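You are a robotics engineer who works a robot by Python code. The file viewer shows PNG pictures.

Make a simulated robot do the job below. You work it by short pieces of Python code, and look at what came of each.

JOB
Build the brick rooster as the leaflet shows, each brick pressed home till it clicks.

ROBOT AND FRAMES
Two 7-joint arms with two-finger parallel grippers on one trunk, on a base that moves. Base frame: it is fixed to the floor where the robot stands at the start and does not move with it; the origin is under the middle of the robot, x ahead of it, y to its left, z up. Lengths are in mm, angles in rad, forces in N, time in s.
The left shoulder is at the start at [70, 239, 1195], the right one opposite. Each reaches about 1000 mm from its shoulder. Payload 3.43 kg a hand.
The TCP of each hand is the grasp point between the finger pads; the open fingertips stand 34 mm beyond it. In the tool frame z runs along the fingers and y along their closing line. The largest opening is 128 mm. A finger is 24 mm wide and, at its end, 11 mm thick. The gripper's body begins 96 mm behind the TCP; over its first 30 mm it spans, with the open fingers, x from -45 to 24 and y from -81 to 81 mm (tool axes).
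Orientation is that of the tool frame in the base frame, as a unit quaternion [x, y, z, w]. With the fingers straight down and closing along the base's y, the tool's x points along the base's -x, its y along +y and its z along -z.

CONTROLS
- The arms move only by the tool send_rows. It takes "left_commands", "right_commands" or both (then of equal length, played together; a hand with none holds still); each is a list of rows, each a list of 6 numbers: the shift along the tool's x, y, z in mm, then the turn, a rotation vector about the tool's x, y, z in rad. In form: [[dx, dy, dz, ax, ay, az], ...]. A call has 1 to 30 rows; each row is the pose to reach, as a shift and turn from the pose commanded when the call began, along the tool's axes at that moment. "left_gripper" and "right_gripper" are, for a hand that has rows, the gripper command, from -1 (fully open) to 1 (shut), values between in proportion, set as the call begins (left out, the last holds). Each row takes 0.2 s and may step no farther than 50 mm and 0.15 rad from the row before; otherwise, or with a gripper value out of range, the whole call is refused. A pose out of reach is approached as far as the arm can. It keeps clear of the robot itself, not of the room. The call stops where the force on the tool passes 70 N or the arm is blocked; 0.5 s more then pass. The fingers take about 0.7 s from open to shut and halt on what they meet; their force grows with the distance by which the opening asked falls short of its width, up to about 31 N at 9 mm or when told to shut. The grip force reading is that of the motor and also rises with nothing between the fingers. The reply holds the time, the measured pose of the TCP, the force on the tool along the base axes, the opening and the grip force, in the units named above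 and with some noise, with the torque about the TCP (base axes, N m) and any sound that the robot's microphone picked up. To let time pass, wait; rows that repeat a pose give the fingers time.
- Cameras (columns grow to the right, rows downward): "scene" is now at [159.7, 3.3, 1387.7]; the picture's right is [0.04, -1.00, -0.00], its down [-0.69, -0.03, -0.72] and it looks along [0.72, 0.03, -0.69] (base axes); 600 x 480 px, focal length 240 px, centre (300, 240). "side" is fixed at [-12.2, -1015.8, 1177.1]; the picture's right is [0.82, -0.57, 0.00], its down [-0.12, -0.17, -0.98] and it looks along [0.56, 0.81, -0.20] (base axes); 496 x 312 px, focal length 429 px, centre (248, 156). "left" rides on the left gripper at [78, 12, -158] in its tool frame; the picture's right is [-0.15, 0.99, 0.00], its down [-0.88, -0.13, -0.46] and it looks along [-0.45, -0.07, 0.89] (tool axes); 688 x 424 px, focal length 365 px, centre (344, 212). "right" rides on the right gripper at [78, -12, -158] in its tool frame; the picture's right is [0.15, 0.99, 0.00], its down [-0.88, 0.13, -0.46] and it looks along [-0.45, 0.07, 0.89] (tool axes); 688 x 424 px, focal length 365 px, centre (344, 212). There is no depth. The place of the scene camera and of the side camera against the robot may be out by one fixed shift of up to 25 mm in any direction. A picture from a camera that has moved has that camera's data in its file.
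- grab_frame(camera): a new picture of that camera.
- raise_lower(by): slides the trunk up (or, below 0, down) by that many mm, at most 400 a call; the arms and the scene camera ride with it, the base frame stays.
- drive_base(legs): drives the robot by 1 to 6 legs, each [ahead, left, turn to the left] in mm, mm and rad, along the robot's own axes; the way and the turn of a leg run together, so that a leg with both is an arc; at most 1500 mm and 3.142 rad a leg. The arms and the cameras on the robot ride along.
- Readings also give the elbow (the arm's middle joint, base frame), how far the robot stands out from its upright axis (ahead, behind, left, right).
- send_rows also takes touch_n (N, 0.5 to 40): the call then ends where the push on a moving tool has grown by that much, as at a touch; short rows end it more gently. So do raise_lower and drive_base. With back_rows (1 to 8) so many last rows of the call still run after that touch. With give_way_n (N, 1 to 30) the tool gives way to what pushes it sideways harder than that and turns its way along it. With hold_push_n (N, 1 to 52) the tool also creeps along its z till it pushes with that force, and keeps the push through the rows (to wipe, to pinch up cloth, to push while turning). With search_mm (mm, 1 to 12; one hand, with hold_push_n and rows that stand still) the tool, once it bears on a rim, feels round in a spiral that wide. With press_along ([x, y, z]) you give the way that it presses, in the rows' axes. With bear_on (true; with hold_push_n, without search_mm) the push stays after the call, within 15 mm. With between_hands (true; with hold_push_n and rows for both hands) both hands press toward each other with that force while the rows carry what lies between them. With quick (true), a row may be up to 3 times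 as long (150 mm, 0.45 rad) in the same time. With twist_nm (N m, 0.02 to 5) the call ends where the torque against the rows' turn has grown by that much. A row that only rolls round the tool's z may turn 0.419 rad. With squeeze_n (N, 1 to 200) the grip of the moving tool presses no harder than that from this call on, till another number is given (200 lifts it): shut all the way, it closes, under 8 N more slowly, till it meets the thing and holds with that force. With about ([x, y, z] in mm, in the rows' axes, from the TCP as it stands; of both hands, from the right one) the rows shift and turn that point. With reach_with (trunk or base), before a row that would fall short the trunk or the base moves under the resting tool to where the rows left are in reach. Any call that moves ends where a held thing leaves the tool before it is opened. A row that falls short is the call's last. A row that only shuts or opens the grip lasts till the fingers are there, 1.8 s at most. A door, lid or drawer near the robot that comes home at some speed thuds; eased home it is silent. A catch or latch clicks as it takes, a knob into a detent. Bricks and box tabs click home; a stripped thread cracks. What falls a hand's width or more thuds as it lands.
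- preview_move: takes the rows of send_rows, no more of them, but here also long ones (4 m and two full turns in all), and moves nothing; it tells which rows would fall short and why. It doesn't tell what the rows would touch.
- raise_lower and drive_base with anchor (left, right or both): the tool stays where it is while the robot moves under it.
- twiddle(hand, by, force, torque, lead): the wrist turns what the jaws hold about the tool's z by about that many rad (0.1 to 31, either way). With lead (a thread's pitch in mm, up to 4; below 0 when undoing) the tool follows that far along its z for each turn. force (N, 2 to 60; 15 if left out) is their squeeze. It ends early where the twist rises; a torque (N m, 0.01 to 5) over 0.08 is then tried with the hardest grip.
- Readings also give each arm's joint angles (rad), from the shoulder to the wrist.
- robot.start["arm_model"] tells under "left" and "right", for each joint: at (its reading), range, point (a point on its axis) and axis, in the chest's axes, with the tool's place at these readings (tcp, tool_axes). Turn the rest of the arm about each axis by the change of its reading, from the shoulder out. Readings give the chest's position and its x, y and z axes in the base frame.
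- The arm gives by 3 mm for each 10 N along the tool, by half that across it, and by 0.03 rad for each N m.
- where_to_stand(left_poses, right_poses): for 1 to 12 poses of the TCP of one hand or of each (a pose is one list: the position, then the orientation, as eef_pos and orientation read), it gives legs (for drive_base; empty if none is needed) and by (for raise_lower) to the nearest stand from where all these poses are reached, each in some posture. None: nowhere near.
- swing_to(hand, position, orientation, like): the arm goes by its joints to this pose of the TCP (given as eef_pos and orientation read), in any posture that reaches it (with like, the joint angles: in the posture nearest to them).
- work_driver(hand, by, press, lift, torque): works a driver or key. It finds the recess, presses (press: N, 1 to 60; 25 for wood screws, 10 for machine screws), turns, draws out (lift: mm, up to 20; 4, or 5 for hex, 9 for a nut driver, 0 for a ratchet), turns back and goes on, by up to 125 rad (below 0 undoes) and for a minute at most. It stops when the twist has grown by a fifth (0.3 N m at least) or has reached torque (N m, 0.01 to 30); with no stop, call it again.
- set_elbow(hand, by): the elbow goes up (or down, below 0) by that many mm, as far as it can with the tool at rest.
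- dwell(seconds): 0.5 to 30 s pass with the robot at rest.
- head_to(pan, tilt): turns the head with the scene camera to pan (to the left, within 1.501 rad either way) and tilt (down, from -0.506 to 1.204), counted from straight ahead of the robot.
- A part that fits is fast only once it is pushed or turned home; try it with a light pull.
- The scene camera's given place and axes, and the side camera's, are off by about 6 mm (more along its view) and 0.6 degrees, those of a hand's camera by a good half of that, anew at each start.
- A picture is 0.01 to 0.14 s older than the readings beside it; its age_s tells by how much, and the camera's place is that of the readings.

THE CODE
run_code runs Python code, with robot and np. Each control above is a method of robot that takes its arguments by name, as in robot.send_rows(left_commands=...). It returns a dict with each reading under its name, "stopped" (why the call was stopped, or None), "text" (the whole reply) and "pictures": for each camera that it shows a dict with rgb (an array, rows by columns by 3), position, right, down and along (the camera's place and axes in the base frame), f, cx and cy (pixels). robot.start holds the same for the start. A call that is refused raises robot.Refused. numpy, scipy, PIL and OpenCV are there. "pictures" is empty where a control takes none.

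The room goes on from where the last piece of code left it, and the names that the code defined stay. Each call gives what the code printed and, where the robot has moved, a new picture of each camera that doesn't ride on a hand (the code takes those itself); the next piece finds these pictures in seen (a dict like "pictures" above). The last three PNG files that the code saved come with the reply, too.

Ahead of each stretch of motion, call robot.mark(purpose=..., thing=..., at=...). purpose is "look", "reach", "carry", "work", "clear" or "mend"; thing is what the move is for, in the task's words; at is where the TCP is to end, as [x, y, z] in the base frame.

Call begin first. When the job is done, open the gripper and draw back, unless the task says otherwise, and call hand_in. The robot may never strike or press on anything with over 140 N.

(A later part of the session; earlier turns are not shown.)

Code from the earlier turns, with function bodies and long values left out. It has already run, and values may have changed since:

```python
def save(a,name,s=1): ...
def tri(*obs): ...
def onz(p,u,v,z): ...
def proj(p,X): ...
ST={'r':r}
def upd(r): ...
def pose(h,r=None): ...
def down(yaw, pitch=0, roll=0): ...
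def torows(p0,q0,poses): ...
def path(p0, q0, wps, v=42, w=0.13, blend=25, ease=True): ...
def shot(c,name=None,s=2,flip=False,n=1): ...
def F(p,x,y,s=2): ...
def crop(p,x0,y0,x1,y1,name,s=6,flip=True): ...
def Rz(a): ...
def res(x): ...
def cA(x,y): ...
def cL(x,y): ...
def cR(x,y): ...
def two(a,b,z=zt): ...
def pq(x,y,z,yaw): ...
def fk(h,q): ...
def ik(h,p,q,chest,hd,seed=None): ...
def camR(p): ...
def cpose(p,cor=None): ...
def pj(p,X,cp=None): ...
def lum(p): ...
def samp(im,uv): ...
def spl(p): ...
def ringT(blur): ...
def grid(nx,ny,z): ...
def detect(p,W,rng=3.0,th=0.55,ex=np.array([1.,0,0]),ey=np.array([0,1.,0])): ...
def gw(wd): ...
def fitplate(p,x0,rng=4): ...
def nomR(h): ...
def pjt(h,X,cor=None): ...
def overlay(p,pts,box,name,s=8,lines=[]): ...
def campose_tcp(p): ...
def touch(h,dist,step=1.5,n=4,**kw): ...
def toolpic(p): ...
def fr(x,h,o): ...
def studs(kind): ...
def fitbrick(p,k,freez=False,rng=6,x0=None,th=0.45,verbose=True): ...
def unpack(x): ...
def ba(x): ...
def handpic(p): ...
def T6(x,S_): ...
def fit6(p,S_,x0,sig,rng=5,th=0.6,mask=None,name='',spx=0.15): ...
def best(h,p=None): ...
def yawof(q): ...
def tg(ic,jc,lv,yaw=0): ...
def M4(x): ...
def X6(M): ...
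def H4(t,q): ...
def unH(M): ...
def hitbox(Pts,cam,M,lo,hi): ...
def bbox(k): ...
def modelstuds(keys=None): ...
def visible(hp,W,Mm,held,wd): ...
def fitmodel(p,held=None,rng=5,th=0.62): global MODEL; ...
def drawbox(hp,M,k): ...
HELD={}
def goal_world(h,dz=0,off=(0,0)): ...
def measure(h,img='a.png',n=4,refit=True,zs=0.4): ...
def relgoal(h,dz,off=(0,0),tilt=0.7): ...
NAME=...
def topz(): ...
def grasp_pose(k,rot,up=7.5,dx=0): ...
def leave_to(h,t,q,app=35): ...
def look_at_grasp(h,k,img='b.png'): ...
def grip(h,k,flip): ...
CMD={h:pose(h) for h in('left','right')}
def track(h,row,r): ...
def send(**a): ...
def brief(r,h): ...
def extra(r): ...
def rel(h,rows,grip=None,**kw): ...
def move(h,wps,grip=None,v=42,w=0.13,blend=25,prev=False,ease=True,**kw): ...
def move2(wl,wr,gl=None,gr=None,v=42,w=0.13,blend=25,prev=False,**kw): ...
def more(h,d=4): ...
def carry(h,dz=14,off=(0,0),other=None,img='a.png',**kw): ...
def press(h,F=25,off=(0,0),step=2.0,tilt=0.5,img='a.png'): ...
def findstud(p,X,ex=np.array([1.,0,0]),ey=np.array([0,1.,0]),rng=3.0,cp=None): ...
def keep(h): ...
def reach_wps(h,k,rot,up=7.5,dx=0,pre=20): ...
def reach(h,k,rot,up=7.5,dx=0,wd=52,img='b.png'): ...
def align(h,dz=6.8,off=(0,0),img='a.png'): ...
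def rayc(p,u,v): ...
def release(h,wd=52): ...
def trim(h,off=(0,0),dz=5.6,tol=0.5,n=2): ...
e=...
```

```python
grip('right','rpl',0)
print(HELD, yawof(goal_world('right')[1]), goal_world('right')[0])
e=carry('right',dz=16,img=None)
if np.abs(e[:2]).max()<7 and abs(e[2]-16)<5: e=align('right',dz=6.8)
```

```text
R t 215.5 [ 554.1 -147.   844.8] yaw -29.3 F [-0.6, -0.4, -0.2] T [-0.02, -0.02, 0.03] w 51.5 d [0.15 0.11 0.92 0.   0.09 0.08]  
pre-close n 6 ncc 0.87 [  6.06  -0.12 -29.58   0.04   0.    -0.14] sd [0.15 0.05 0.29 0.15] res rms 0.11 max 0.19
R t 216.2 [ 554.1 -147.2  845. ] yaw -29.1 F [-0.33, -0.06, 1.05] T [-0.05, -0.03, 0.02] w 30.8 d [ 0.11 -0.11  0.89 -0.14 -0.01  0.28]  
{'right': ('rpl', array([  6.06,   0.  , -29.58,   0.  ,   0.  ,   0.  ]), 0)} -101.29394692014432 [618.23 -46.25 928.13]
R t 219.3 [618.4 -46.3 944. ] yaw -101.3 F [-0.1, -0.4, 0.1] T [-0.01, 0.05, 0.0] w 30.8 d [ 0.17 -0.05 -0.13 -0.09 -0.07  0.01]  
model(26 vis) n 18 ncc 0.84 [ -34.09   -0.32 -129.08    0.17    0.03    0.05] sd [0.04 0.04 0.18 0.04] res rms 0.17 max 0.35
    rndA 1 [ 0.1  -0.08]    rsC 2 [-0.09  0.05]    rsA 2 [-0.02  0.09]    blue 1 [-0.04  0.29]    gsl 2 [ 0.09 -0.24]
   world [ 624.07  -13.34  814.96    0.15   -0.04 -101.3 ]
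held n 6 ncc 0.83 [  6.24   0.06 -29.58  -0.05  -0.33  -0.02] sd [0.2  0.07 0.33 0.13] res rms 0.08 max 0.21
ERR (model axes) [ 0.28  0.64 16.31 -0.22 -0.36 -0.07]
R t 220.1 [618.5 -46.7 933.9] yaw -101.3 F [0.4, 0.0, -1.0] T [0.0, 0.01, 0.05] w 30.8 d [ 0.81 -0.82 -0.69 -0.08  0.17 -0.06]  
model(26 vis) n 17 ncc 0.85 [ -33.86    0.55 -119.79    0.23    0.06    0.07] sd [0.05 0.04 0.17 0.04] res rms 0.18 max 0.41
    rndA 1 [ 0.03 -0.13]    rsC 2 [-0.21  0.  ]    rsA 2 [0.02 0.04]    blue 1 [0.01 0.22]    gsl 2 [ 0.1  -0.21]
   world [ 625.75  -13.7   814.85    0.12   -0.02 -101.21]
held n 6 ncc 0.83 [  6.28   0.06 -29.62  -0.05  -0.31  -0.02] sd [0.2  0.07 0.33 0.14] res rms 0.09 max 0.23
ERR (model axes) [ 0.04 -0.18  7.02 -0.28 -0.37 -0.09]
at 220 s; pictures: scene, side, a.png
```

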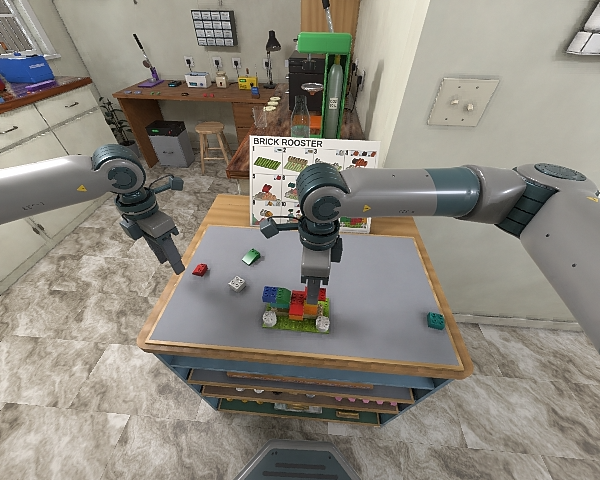

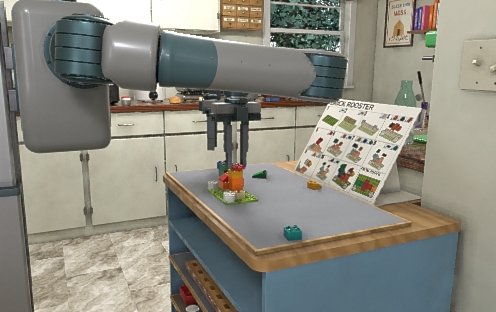

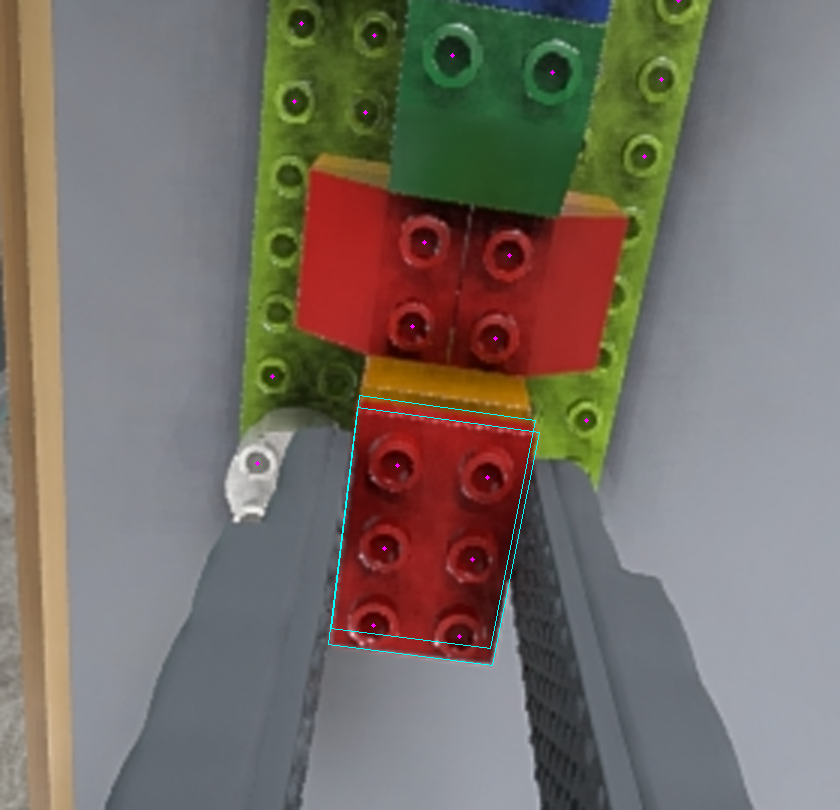

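```python
r,e=press('right',17,tilt=0.3)
```

```text
R t 222.2 [617.7 -46.7 928.2] yaw -101.3 F [-1.8, -3.8, 18.4] T [-0.16, 0.12, 0.05] w 30.8 d [ 0.81 -0.82 -0.69 -0.08  0.17 -0.06]  click
model(26 vis) n 17 ncc 0.86 [ -33.74    0.48 -112.57    0.17    0.14    0.04] sd [0.05 0.04 0.16 0.04] res rms 0.18 max 0.40
    rndA 1 [-0.09 -0.31]    rsC 2 [0.02 0.09]    rsA 2 [-0.07  0.19]    blue 1 [ 0.01 -0.02]    gsl 2 [ 0.02 -0.12]
   world [ 625.38  -13.55  815.24    0.25   -0.08 -101.28]
held n 6 ncc 0.85 [  6.35   0.07 -29.71  -0.07  -0.26  -0.09] sd [0.29 0.07 0.51 0.13] res rms 0.07 max 0.19
ERR (model axes) [-0.12 -0.19 -0.24 -0.24 -0.4  -0.13]
at 222 s; pictures: scene, side, a.png
```

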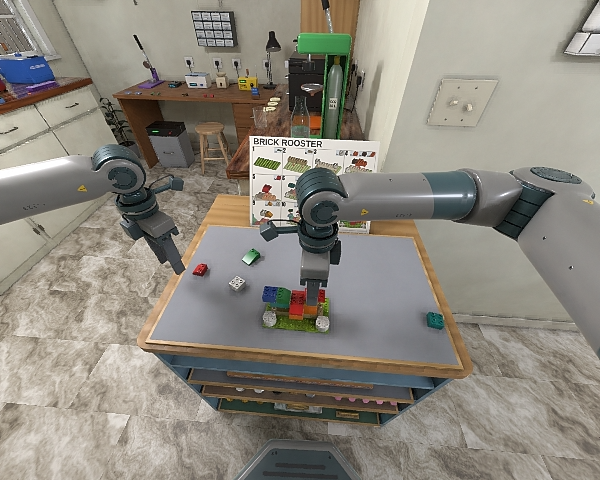

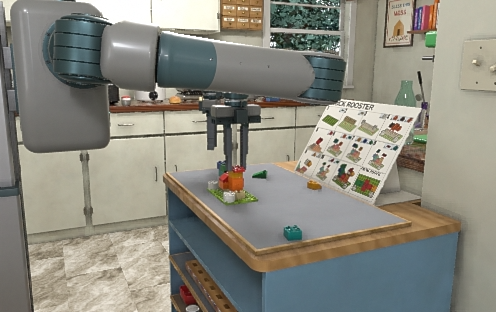

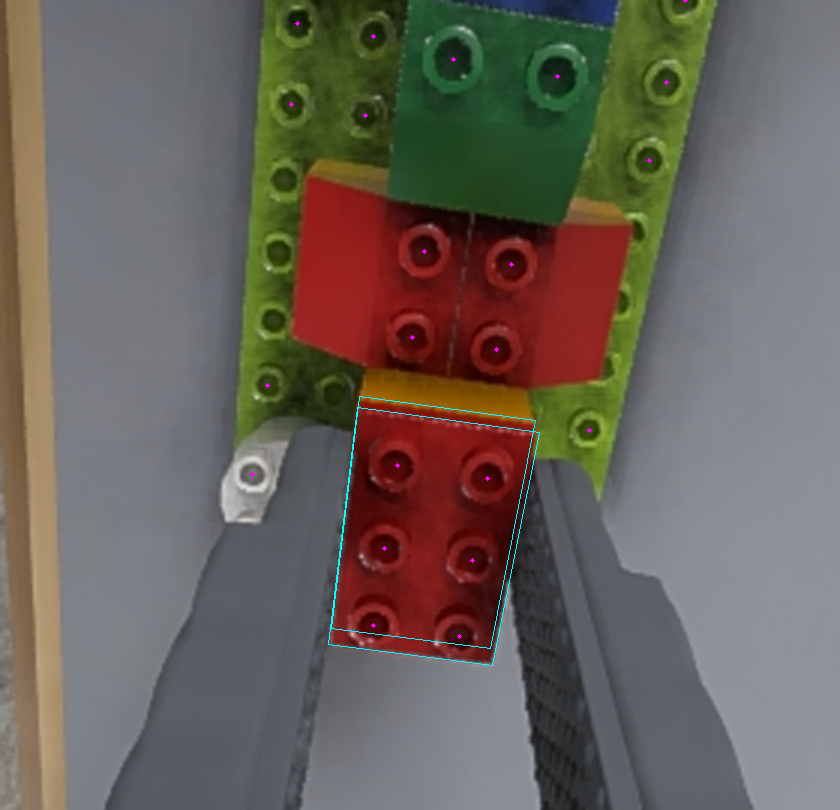

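```python
release('right')
x=reach('right','teal',0,up=6.0,dx=1.5)
assert x is not None and np.abs(x[:2]).max()<7
grip('right','teal',0)
print(HELD, yawof(goal_world('right')[1]), goal_world('right')[0])
e=carry('right',dz=16,img=None)
if np.abs(e[:2]).max()<7 and abs(e[2]-16)<5: e=align('right',dz=6.8)
```

```text
R t 222.9 [617.9 -46.7 928.3] yaw -101.3 F [-0.2, -0.4, 0.7] T [-0.05, -0.02, 0.01] w 30.8 d [ 0.06 -0.15  0.66 -0.25  0.04 -0.14]  
R t 223.4 [617.8 -45.5 928. ] yaw -101.3 F [-0.2, -0.18, -0.06] T [-0.03, 0.01, -0.03] w 52.0 d [-0.06  1.08  0.2   0.37  0.06 -0.11]  
model(33 vis) n 23 ncc 0.87 [ -33.45    0.43 -113.46    0.29   -0.31   -0.01] sd [0.05 0.05 0.11 0.03] res rms 0.17 max 0.45
    rndA 2 [-0.11  0.02]    rsC 2 [0.06 0.22]    rsA 2 [0.04 0.25]    gsl 2 [0.17 0.03]    rpl 6 [-0.08 -0.13]
   world [ 624.79  -13.35  815.56    0.24   -0.07 -101.3 ]
R t 225.9 [ 565.8 -351.5  867.6] yaw -111.2 F [0.3, 0.0, 0.5] T [-0.01, 0.04, -0.04] w 52.0 d [ 0.9  -0.76 -2.75  0.41  0.01 -0.15]  
at grasp n 4 ncc 0.89 [ -1.59  -1.16 -52.55   0.14  -0.37   0.19] sd [0.22 0.1  0.47 0.23] res rms 0.06 max 0.09
R t 227.5 [ 564.6 -351.3  849.5] yaw -111.2 F [-0.2, 0.1, -0.2] T [-0.01, 0.0, -0.02] w 52.0 d [ 0.53 -0.89 -2.61  0.14 -0.12 -0.31]  
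pre-close n 4 ncc 0.90 [ -1.81   0.15 -35.05  -0.02  -0.     0.15] sd [0.17 0.09 0.31 0.21] res rms 0.05 max 0.10
R t 228.2 [ 564.8 -351.3  849.8] yaw -111.0 F [0.17, -0.01, 0.19] T [0.0, 0.02, 0.01] w 30.5 d [ 0.6  -0.67 -1.66  0.14  0.06 -0.09]  
{'right': ('teal', array([ -1.81,   0.  , -35.05,   0.  ,   0.  ,   0.  ]), 0)} -101.28444584825449 [634.06  31.88 933.6 ]
R t 231.8 [632.8  32.6 953.4] yaw -101.2 F [-0.2, 0.2, -0.4] T [-0.01, 0.0, 0.01] w 30.5 d [-1.26  0.72  3.8  -0.25 -0.06  0.09]  
model(15 vis) n 15 ncc 0.86 [  45.82    1.16 -137.4     0.2     0.27   -0.13] sd [0.08 0.07 0.16 0.04] res rms 0.17 max 0.49
    rndB 4 [-0.05 -0.01]    rsC 1 [-0.14  0.15]    rsA 1 [ 0.49 -0.03]    blue 2 [0.08 0.01]    rpl 2 [-0.16 -0.12]
   world [ 624.86  -13.29  815.76    0.22    0.04 -101.31]
held n 4 ncc 0.80 [ -1.22   0.15 -35.4   -0.04  -0.16  -0.12] sd [0.29 0.14 0.43 0.21] res rms 0.22 max 0.52
ERR (model axes) [ 0.49 -0.75 18.58 -0.25 -0.43  0.01]
R t 232.7 [634.1  32.9 937.4] yaw -101.3 F [-0.4, 0.6, -0.4] T [0.01, -0.02, 0.0] w 30.5 d [-0.48  0.57 -1.37  0.14  0.15 -0.01]  
model(14 vis) n 14 ncc 0.83 [  47.08    0.52 -123.81    0.32   -0.18   -0.05] sd [0.08 0.06 0.18 0.04] res rms 0.13 max 0.38
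    rndB 4 [0.06 0.04]    rsC 1 [-0.38 -0.02]    rsA 1 [ 0.2  -0.01]    blue 2 [-0.04 -0.03]
   world [ 625.57  -12.72  814.58    0.22    0.06 -101.29]
held n 4 ncc 0.82 [ -1.17   0.15 -35.3   -0.03  -0.36  -0.15] sd [0.3  0.14 0.4  0.22] res rms 0.23 max 0.51
ERR (model axes) [ 0.03  0.08  5.46 -0.35 -0.18 -0.09]
at 233 s; pictures: scene, side, b.png, a.png
```

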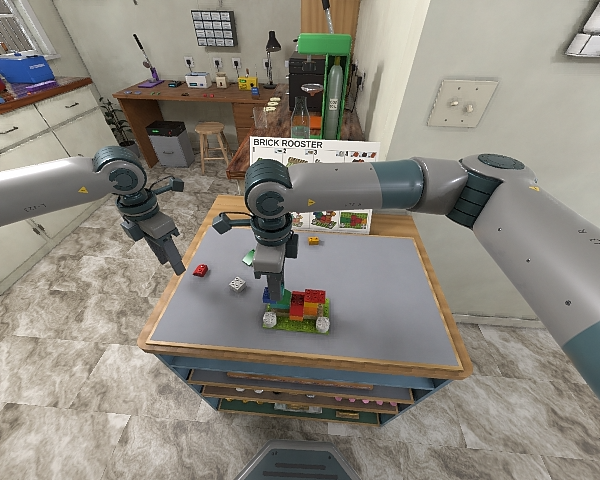

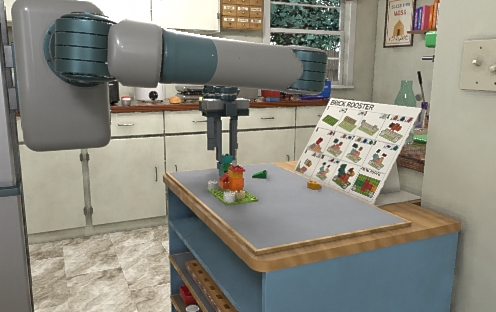

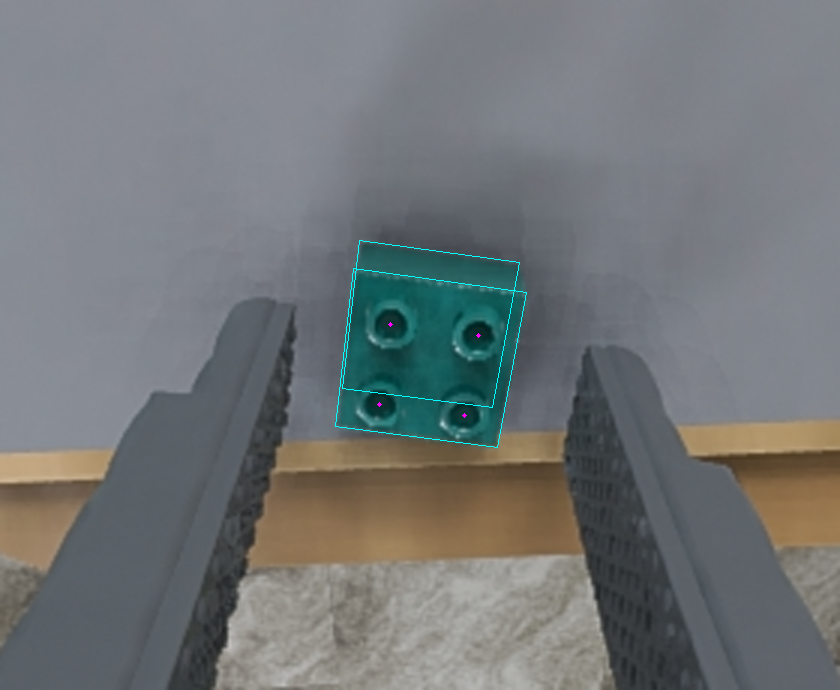

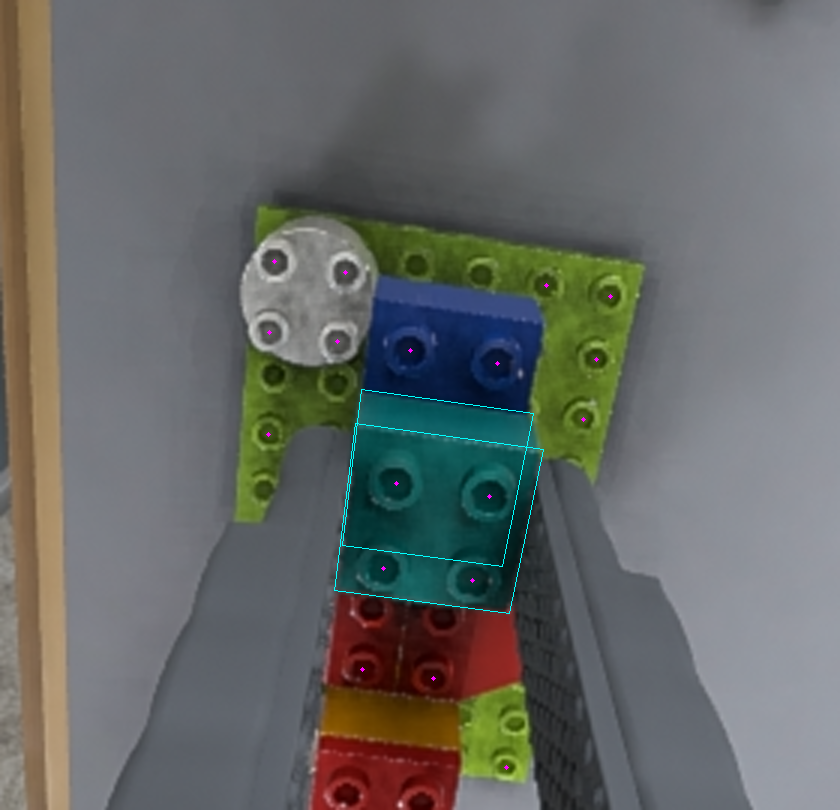

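```python
def press(h,F=25,off=(0,0),step=2.0,tilt=0.3,img='a.png'):
    k=HELD[h][0];e=ST['meas'][3]
    robot.mark(purpose='work',thing=NAME[k],at=list(goal_world(h)[0]))
    z0=min(5.5,e[2]-0.5);g=relgoal(h,z0,off=off,tilt=tilt)
    tot=z0+F*0.46;n=int(np.ceil(tot/step))
    rows=[g]+[g+[0,0,tot*(i+1)/n,0,0,0] for i in range(n)];rows+=[rows[-1]]
    r=rel(h,rows)
    e=measure(h,zs=1.0,img=img)
    return r,e
r,e=press('right',14,off=(0.1,0))
```

```text
R t 234.4 [633.9  33.2 933.2] yaw -101.3 F [-1.0, -1.2, 16.0] T [0.0, 0.07, 0.01] w 30.5 d [-0.48  0.57 -1.37  0.14  0.15 -0.01]  click
model(13 vis) n 13 ncc 0.85 [  47.66    0.32 -118.48    0.18   -0.49   -0.1 ] sd [0.09 0.06 0.18 0.04] res rms 0.13 max 0.25
    rndB 4 [-0.01  0.05]    rsC 1 [-0.2  -0.02]    rsA 1 [-0.05 -0.06]    blue 2 [ 0.05 -0.07]
   world [ 625.13  -14.05  815.01    0.18   -0.18 -101.31]
held n 4 ncc 0.82 [ -0.92   0.14 -35.66  -0.04  -0.51  -0.19] sd [0.44 0.14 0.66 0.22] res rms 0.19 max 0.43
ERR (model axes) [ 0.13 -0.01  0.03 -0.22 -0.01 -0.08]
at 234 s; pictures: scene, side, a.png
```

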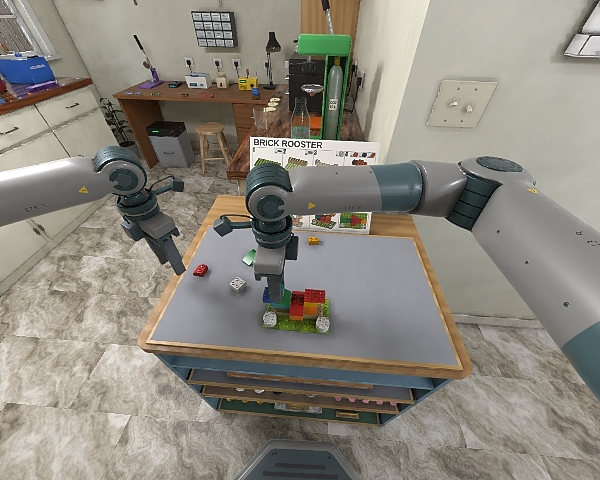

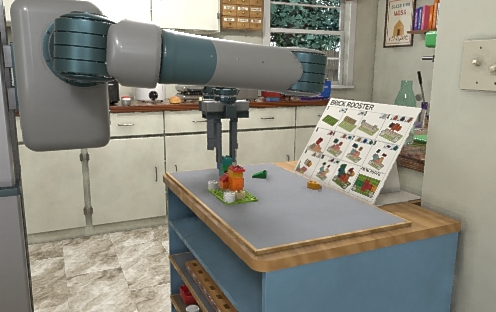

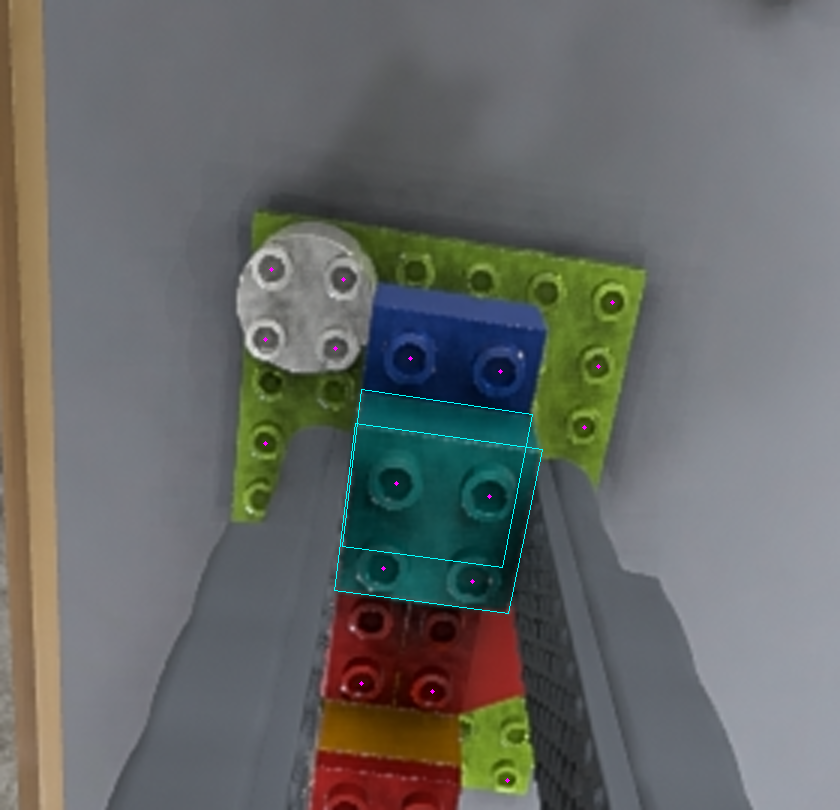

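```python
release('right')
w=reach_wps('right','ysl',0,4.5,-6)
print(move('right',w,blend=16,prev=True)['text'])
x=reach('right','ysl',0,up=4.5,dx=-6)
```

```text
R t 235.1 [633.9  33.  933.3] yaw -101.0 F [-0.1, 0.7, 0.9] T [0.1, -0.02, -0.01] w 30.5 d [-0.34  0.65 -0.2   0.35  0.15  0.15]  
R t 235.7 [633.8  32.7 933.4] yaw -101.2 F [0.19, 0.43, 0.27] T [0.01, 0.0, -0.03] w 52.6 d [-0.35  0.19 -0.05 -0.29  0.09 -0.04]  
model(19 vis) n 19 ncc 0.85 [  46.92    0.07 -118.8     0.19    0.13   -0.12] sd [0.07 0.05 0.15 0.03] res rms 0.12 max 0.31
    rndB 4 [0.05 0.07]    rndA 1 [-0.07 -0.09]    rsC 1 [-0.14  0.02]    rsA 1 [0.21 0.06]    blue 2 [-0.08 -0.27]    teal 4 [0.01 0.05]
   world [ 625.16  -13.7   815.23    0.17   -0.08 -101.26]
every row is in reach
R t 239.4 [872.1 -90.8 869.8] yaw -0.3 F [0.6, -0.5, -0.3] T [-0.03, 0.0, 0.01] w 52.6 d [-0.05 -1.18  0.95 -0.23 -0.11  0.  ]  
at grasp n 2 ncc 0.89 [  5.45   1.4  -55.03   0.19   0.1    0.53] sd [0.25 0.13 0.55 0.46] res rms 0.02 max 0.02
at 239 s; pictures: scene, side, b.png
```

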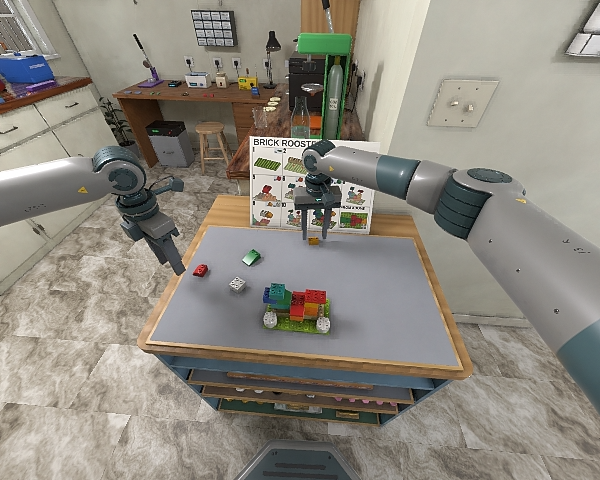

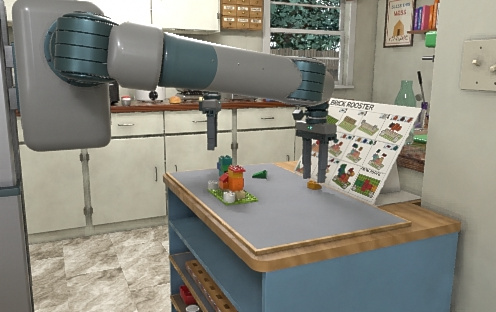

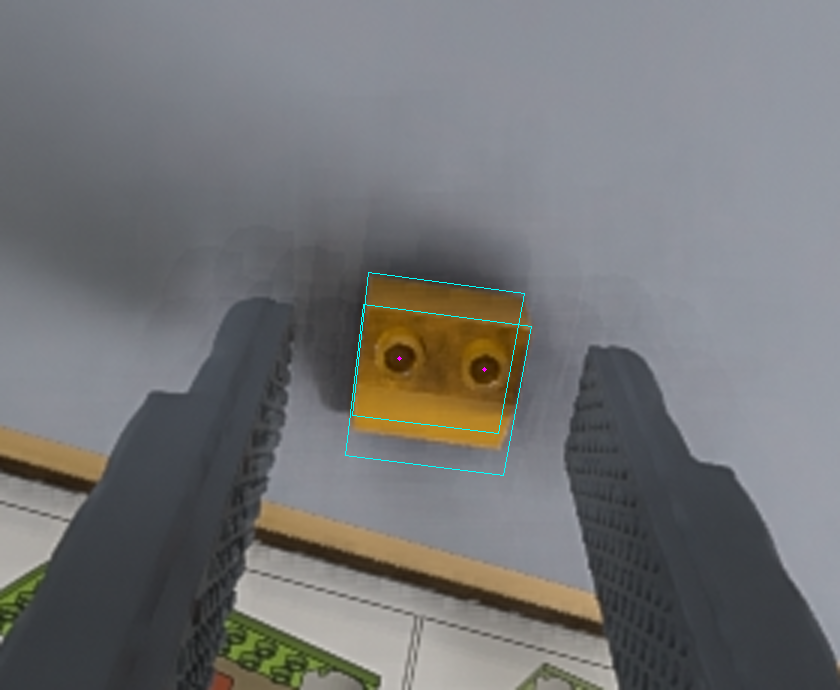

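```python
grip('right','ysl',0)
print(HELD, yawof(goal_world('right')[1]), goal_world('right')[0])
e=carry('right',dz=16,img=None)
if np.abs(e[:2]).max()<7 and abs(e[2]-16)<5: e=align('right',dz=7.3)
```

```text
R t 240.3 [872.6 -89.  848.2] yaw 0.2 F [-0.8, -0.1, 0.0] T [0.0, -0.01, -0.03] w 52.6 d [ 1.   -0.42  0.64 -0.18 -0.21  0.05]  
pre-close n 2 ncc 0.85 [  6.24   0.11 -33.63  -0.01  -0.     0.04] sd [0.2  0.13 0.36 0.4 ] res rms 0.11 max 0.16
R t 240.9 [872.8 -89.  848. ] yaw 0.2 F [-0.15, 0.07, 0.22] T [0.03, 0.04, -0.02] w 30.7 d [ 0.95 -0.32  0.28 -0.26 -0.05  0.04]  
{'right': ('ysl', array([  6.24,   0.  , -33.63,   0.  ,   0.  ,   0.  ]), 0)} -101.28328400884494 [613.88 -70.26 938.58]
R t 244.9 [611.3 -70.3 953.6] yaw -101.2 F [0.6, -0.2, -0.1] T [0.04, -0.02, 0.02] w 30.7 d [-2.58 -0.04 -0.98  0.02  0.16  0.09]  
model(32 vis) n 20 ncc 0.87 [ -57.34    2.01 -139.44    0.32   -0.09   -0.02] sd [0.04 0.05 0.17 0.03] res rms 0.20 max 0.73
    rndA 3 [-0.01  0.03]    rsC 2 [-0.08  0.26]    rsA 2 [0.02 0.39]    rpl 4 [ 0.02 -0.11]
   world [ 624.68  -14.56  814.3     0.19   -0.13 -101.19]
held n 2 ncc 0.79 [  6.34   0.18 -33.81   0.07  -0.03  -0.26] sd [0.31 0.16 0.41 0.3 ] res rms 0.14 max 0.18
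ERR (model axes) [-0.16 -1.21 15.95 -0.25  0.05 -0.23]
R t 245.7 [613.2 -70.  945.7] yaw -101.2 F [0.3, 0.5, 0.3] T [0.0, -0.03, 0.04] w 30.7 d [-1.12  0.67  0.    0.03  0.11 -0.16]  
model(32 vis) n 20 ncc 0.85 [ -56.5     0.28 -131.53    0.24   -0.11   -0.03] sd [0.05 0.05 0.17 0.04] res rms 0.26 max 0.85
    rndA 3 [-0.04  0.05]    rsC 2 [0.05 0.48]    rsA 2 [-0.06  0.52]    rpl 4 [ 0.03 -0.23]
   world [ 624.57  -15.18  814.42    0.2    -0.13 -101.23]
held n 2 ncc 0.81 [  6.36   0.18 -33.79   0.08  -0.03  -0.28] sd [0.3  0.16 0.4  0.31] res rms 0.14 max 0.16
ERR (model axes) [-0.96  0.33  8.03 -0.15  0.08 -0.26]
at 246 s; pictures: scene, side, a.png
```

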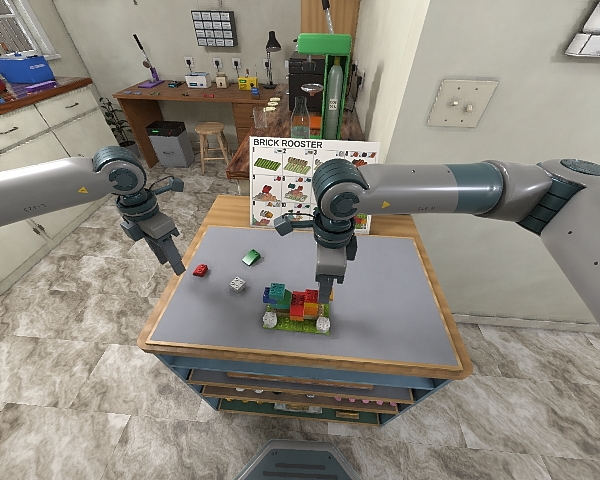

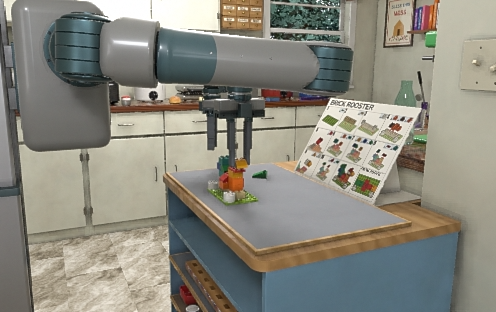

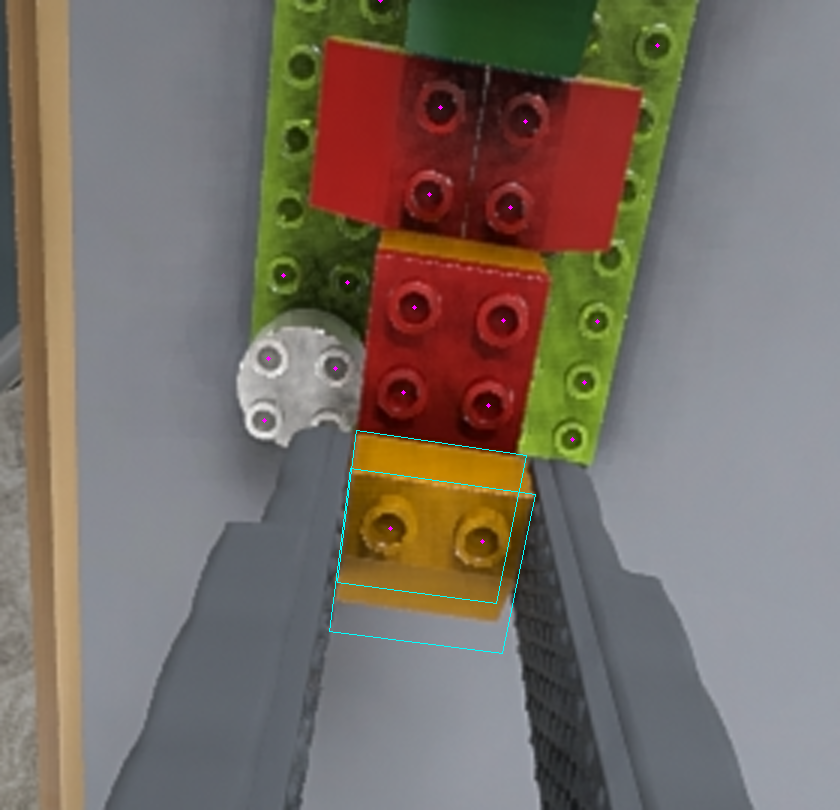

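```python
e=trim('right',off=(-0.1,0),dz=5.8)
if np.hypot(e[0]+.1,e[1])<0.6: r,e=press('right',6,off=(-0.1,0),step=1.5,tilt=0)
```

```text
R t 246.3 [613.4 -70.5 943.9] yaw -100.7 F [-0.2, -0.5, -0.6] T [-0.01, -0.02, 0.03] w 30.7 d [-0.11  0.77  0.43  0.06  0.28  0.1 ]  
model(31 vis) n 19 ncc 0.86 [ -57.55    0.51 -129.55    0.28   -0.06   -0.4 ] sd [0.04 0.05 0.18 0.04] res rms 0.25 max 0.97
    rndA 3 [-0.1   0.02]    rsC 2 [-0.05  0.43]    rsA 2 [0.11 0.42]    rpl 4 [-0.   -0.17]
   world [ 624.42  -13.95  814.58    0.11   -0.1  -101.08]
held n 2 ncc 0.80 [  6.35   0.18 -33.8    0.08  -0.03  -0.27] sd [0.3  0.16 0.41 0.3 ] res rms 0.14 max 0.17
ERR (model axes) [ 0.01  0.59  6.08 -0.2   0.03  0.13]
R t 246.7 [612.6 -70.7 942.9] yaw -100.7 F [-0.3, -0.5, 0.5] T [-0.01, -0.01, -0.02] w 30.7 d [-0.31  0.15 -0.39  0.06  0.29  0.2 ]  
model(32 vis) n 20 ncc 0.87 [ -58.1     1.15 -129.18    0.33   -0.06   -0.56] sd [0.05 0.04 0.17 0.03] res rms 0.24 max 0.77
    rndA 3 [-0.06  0.04]    rsC 2 [-0.16  0.37]    rsA 2 [0.03 0.43]    rpl 4 [ 0.06 -0.17]
   world [ 623.97  -14.18  814.82    0.18   -0.12 -101.28]
held n 2 ncc 0.80 [  6.35   0.19 -33.8    0.07  -0.03  -0.26] sd [0.3  0.16 0.41 0.3 ] res rms 0.14 max 0.17
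ERR (model axes) [ 0.56  0.22  5.72 -0.25  0.03  0.31]
at 247 s; pictures: scene, side
```

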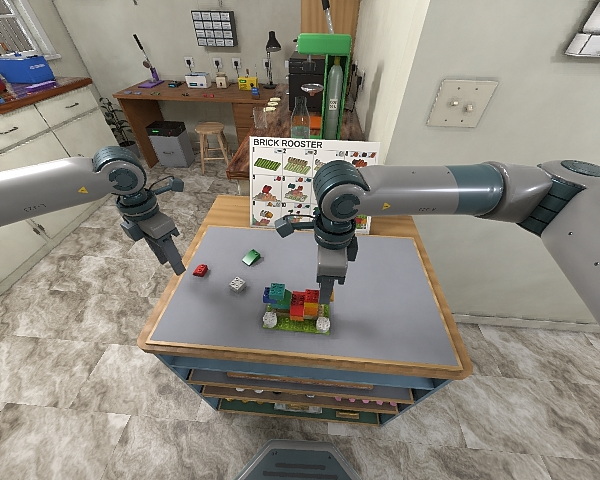

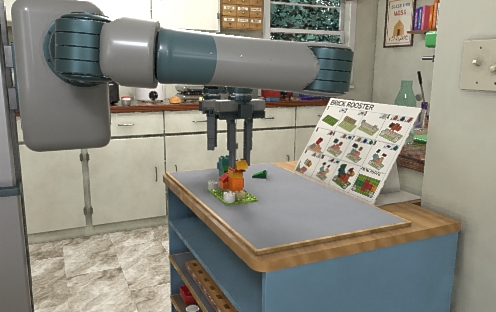

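```python
r,e=press('right',0,off=(0,0),step=1.3,tilt=0)
```

```text
R t 248.1 [612.2 -70.4 939.6] yaw -101.2 F [-1.8, -1.1, 5.1] T [0.01, 0.03, 0.03] w 30.7 d [-0.31  0.15 -0.39  0.06  0.29  0.2 ]  
model(31 vis) n 19 ncc 0.86 [ -57.72    0.12 -125.63   -0.09   -0.     -0.13] sd [0.05 0.05 0.18 0.04] res rms 0.25 max 0.85
    rndA 3 [-0.05  0.  ]    rsC 2 [0.01 0.46]    rsA 2 [-0.05  0.34]    rpl 4 [ 0.04 -0.23]
   world [ 624.5   -14.38  814.38    0.17   -0.05 -101.35]
held n 2 ncc 0.80 [  6.63   0.2  -34.43   0.07  -0.01  -0.24] sd [0.46 0.16 0.89 0.29] res rms 0.11 max 0.12
ERR (model axes) [ 0.36  0.09  1.59  0.17 -0.01 -0.11]
at 248 s; pictures: scene, side, a.png
```

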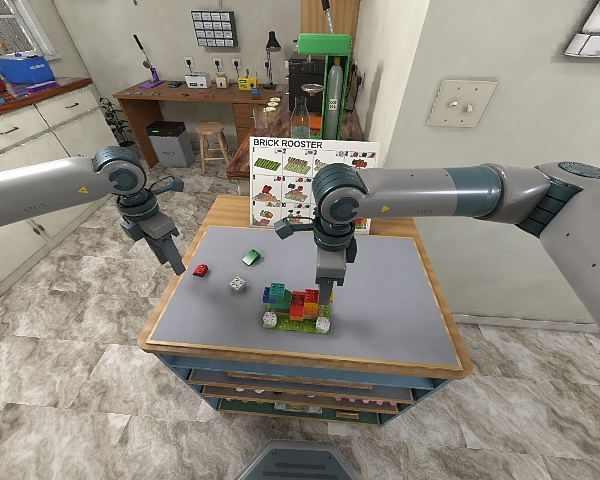

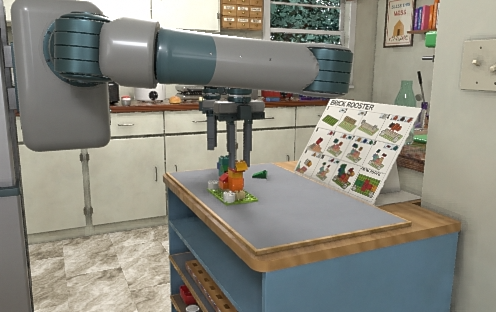

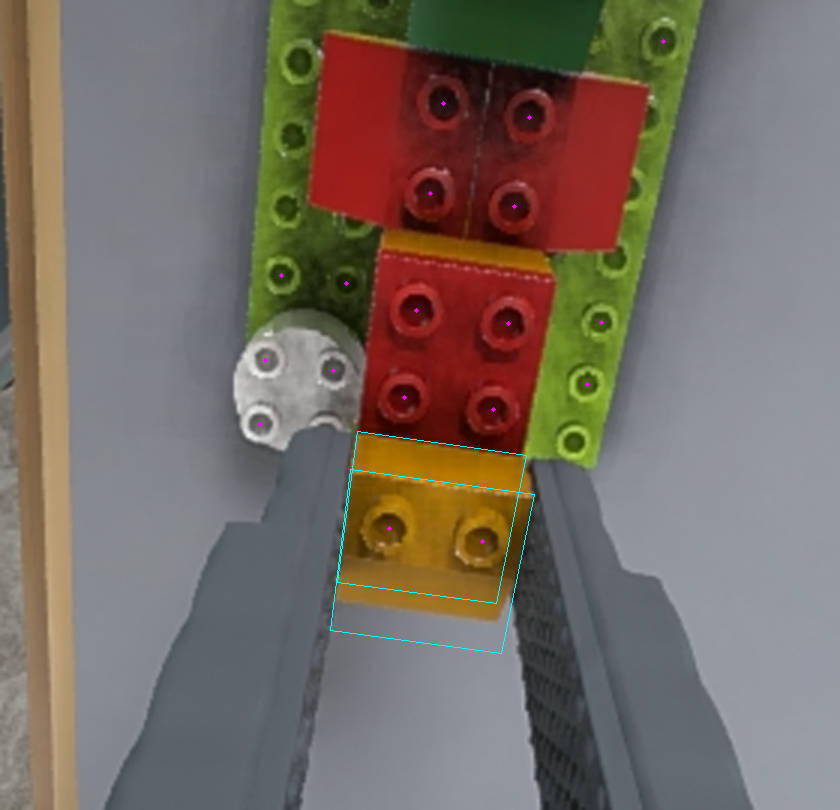

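```python
r,e=more('right',4)
```

```text
R t 248.8 [611.5 -70.2 938. ] yaw -101.1 F [-1.6, -0.8, 7.9] T [-0.01, 0.07, 0.0] w 30.7 d [-0.31  0.15 -0.39  0.06  0.29  0.2 ]  click
model(31 vis) n 19 ncc 0.86 [ -57.61    0.13 -123.17   -0.12   -0.05   -0.12] sd [0.05 0.05 0.18 0.04] res rms 0.24 max 0.74
    rndA 3 [-0.03 -0.02]    rsC 2 [-0.02  0.36]    rsA 2 [-0.04  0.41]    rpl 4 [ 0.04 -0.17]
   world [ 624.26  -14.29  815.32    0.26   -0.12 -101.3 ]
held n 2 ncc 0.82 [  6.65   0.22 -34.4    0.07  -0.01  -0.23] sd [0.46 0.16 0.88 0.29] res rms 0.10 max 0.12
ERR (model axes) [ 0.33  0.05 -0.88  0.18  0.03 -0.1 ]
at 249 s; pictures: scene, side, a.png
```

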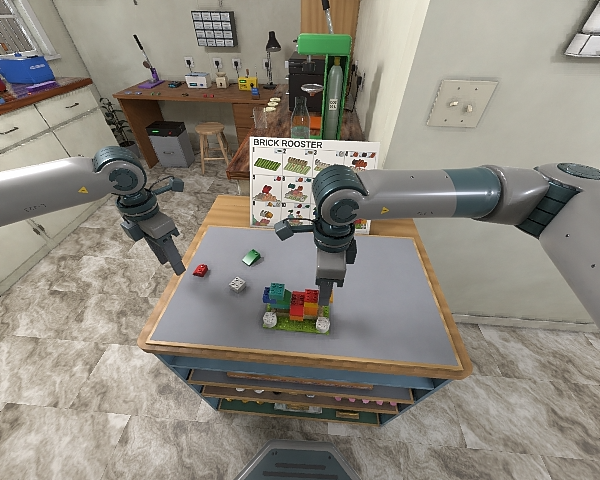

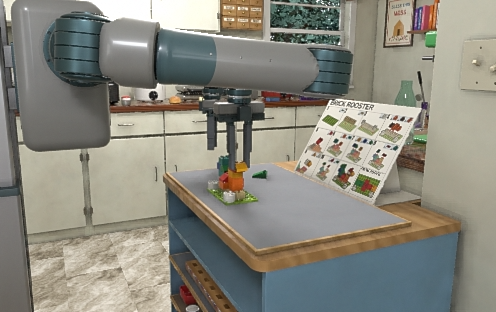

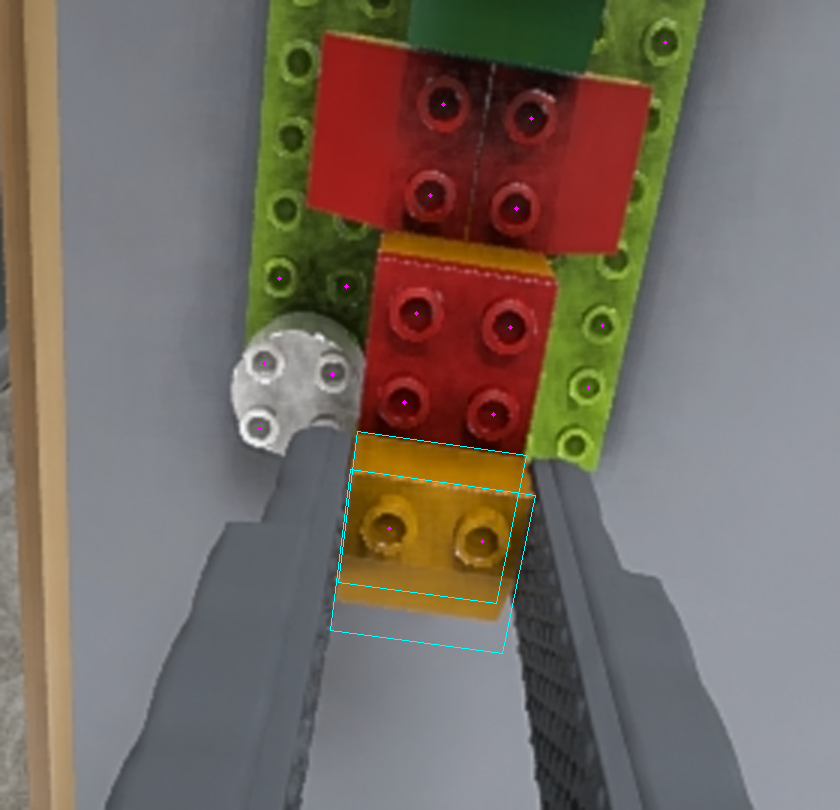

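```python
release('right')
p0,q0=CMD['right']
wr=[(p0+[0,0,48],q0),((600,-380,1010),q0)]
wl=reach_wps('left','white',270,6.0)
robot.mark(purpose='reach',thing=NAME['white'],at=list(wl[-1][0]-[0,0,20]))
r=move2(wl,wr,blend=14)
x=look_at_grasp('left','white')
```

```text
R t 249.4 [611.5 -70.5 937.9] yaw -101.2 F [-0.5, 1.7, 2.3] T [0.06, 0.04, 0.01] w 30.7 d [-0.31  0.15 -0.39  0.06  0.29  0.2 ]  
R t 250.3 [612.2 -70.4 936.1] yaw -101.2 F [0.04, 0.1, 0.49] T [-0.04, -0.01, -0.01] w 51.6 d [-0.38 -0.07 -0.7  -0.07 -0.16 -0.01]  
model(34 vis) n 22 ncc 0.87 [ -58.16    0.84 -121.96    0.05    0.03   -0.15] sd [0.04 0.04 0.14 0.03] res rms 0.21 max 0.66
    rndA 3 [-0.08  0.05]    rsC 2 [0.  0.3]    rsA 2 [0.03 0.34]    rpl 4 [ 0.1  -0.15]    ysl 2 [-0.17 -0.02]
   world [ 624.29  -13.95  814.84    0.22   -0.05 -101.35]
L t 253.7 [720.2 142.3 870.7] yaw 140.0 F [-0.2, 0.3, 0.4] T [-0.02, -0.01, 0.01] w 52.5 d [ 0.54  0.05  0.35 -0.04 -0.11 -0.41]  
R t 253.7 [ 600.1 -379.9 1009.2] yaw -101.2 F [-0.5, 0.5, 0.7] T [0.0, -0.02, 0.01] w 51.6 d [ 0.1   0.1  -0.8   0.03 -0.06 -0.01]  
at grasp n 4 ncc 0.74 [  1.54  -1.03 -54.59  -0.14  -0.05  89.62] sd [0.31 0.11 0.68 0.31] res rms 0.27 max 0.68
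at 254 s; pictures: scene, side, b.png
```

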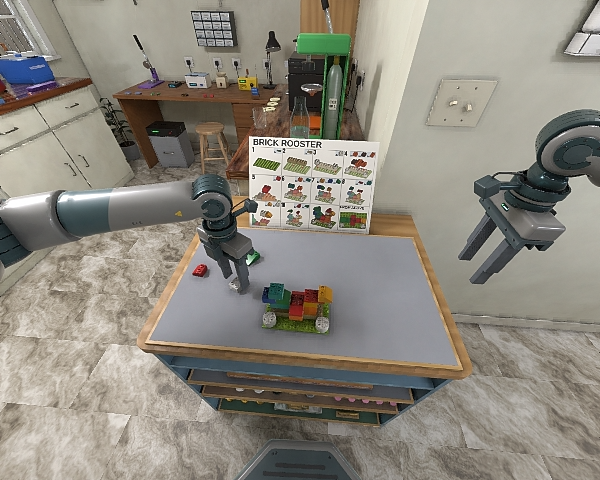

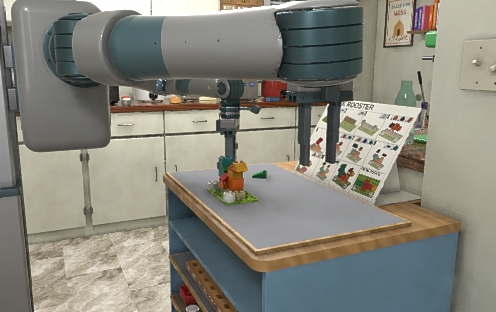

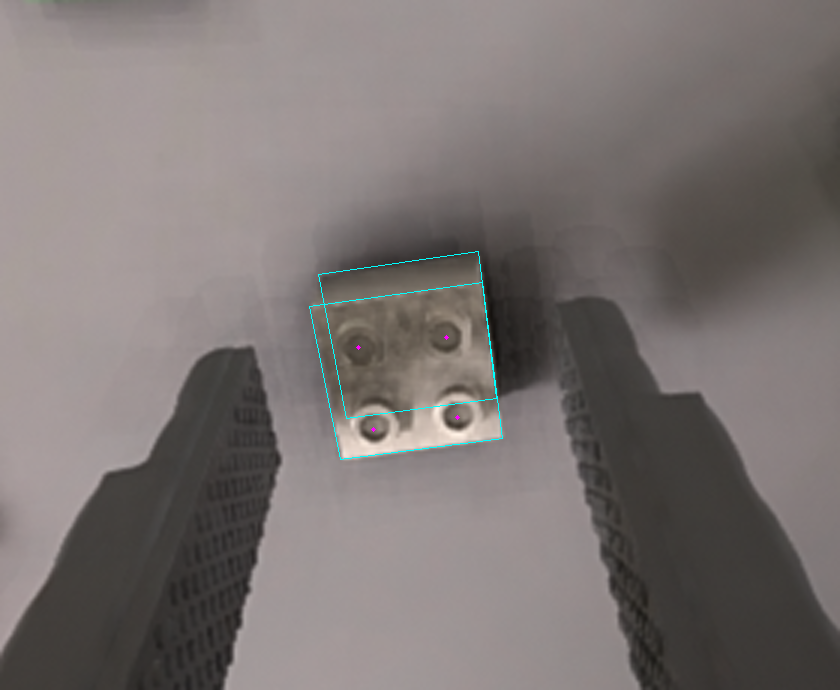

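```python
grip('left','white',-90)
print(HELD, yawof(goal_world('left')[1]), goal_world('left')[0])
e=carry('left',dz=32,off=(-3.5,0),img=None)
if np.abs(e[:2]).max()<9 and abs(e[2]-32)<5: e=align('left',off=(-2.5,0),dz=7.3)
```

```text
L t 254.9 [718.6 143.7 850.7] yaw 140.0 F [0.7, -0.3, 0.0] T [-0.01, -0.01, -0.03] w 52.5 d [-0.67 -0.34 -0.14 -0.03 -0.09  0.05]  
pre-close n 4 ncc 0.82 [  -0.27   -0.47  -34.98   -0.09    0.05 -270.5 ] sd [0.18 0.1  0.32 0.24] res rms 0.18 max 0.37
L t 256.0 [718.3 143.9 850.9] yaw 140.1 F [0.2, 0.05, 0.04] T [0.03, 0.0, 0.0] w 30.4 d [-0.8  -0.05  0.09  0.08 -0.11  0.15]  
{'left': ('white', array([  -0.27,    0.  ,  -34.98,    0.  ,    0.  , -270.  ]), -90)} 78.67833040483275 [618.08 -45.24 939.93]
L t 258.8 [618.2 -42.4 971.8] yaw 78.7 F [0.0, -0.1, 0.2] T [0.01, 0.04, 0.02] w 30.4 d [-0.57 -0.59 -0.13 -0.16  0.02  0.04]  
model(19 vis) n 18 ncc 0.85 [  30.37   -0.51 -156.59    0.4     0.28  179.82] sd [0.08 0.07 0.15 0.05] res rms 0.21 max 0.55
    rndA 4 [-0.1  -0.08]    teal 4 [-0.13 -0.  ]    ysl 2 [ 0.23 -0.02]
   world [ 624.08  -13.11  815.35    0.32    0.12 -101.46]
held n 4 ncc 0.89 [  -0.08    0.    -35.09   -0.23   -0.15 -270.08] sd [0.23 0.19 0.36 0.21] res rms 0.16 max 0.22
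ERR (model axes) [-2.15  0.42 32.05  0.05 -0.54  0.1 ]
L t 260.1 [618.4 -40.9 946.1] yaw 78.9 F [-0.5, 0.2, 0.8] T [0.01, -0.03, -0.03] w 30.4 d [ 0.03  0.63 -1.05  0.37 -0.2   0.29]  
model(15 vis) n 15 ncc 0.85 [  29.21    0.35 -131.5     0.03   -0.24  179.88] sd [0.07 0.06 0.14 0.05] res rms 0.17 max 0.37
    rndA 4 [-0.09 -0.03]    teal 2 [-0.28  0.05]    ysl 2 [ 0.16 -0.03]
   world [ 624.84  -12.05  814.6     0.3     0.2  -101.28]
held n 4 ncc 0.88 [  -0.09   -0.04  -35.06   -0.19   -0.1  -270.03] sd [0.23 0.19 0.35 0.2 ] res rms 0.13 max 0.19
ERR (model axes) [-2.3   0.51  6.72 -0.43 -0.14  0.1 ]
at 260 s; pictures: scene, side, a.png
```

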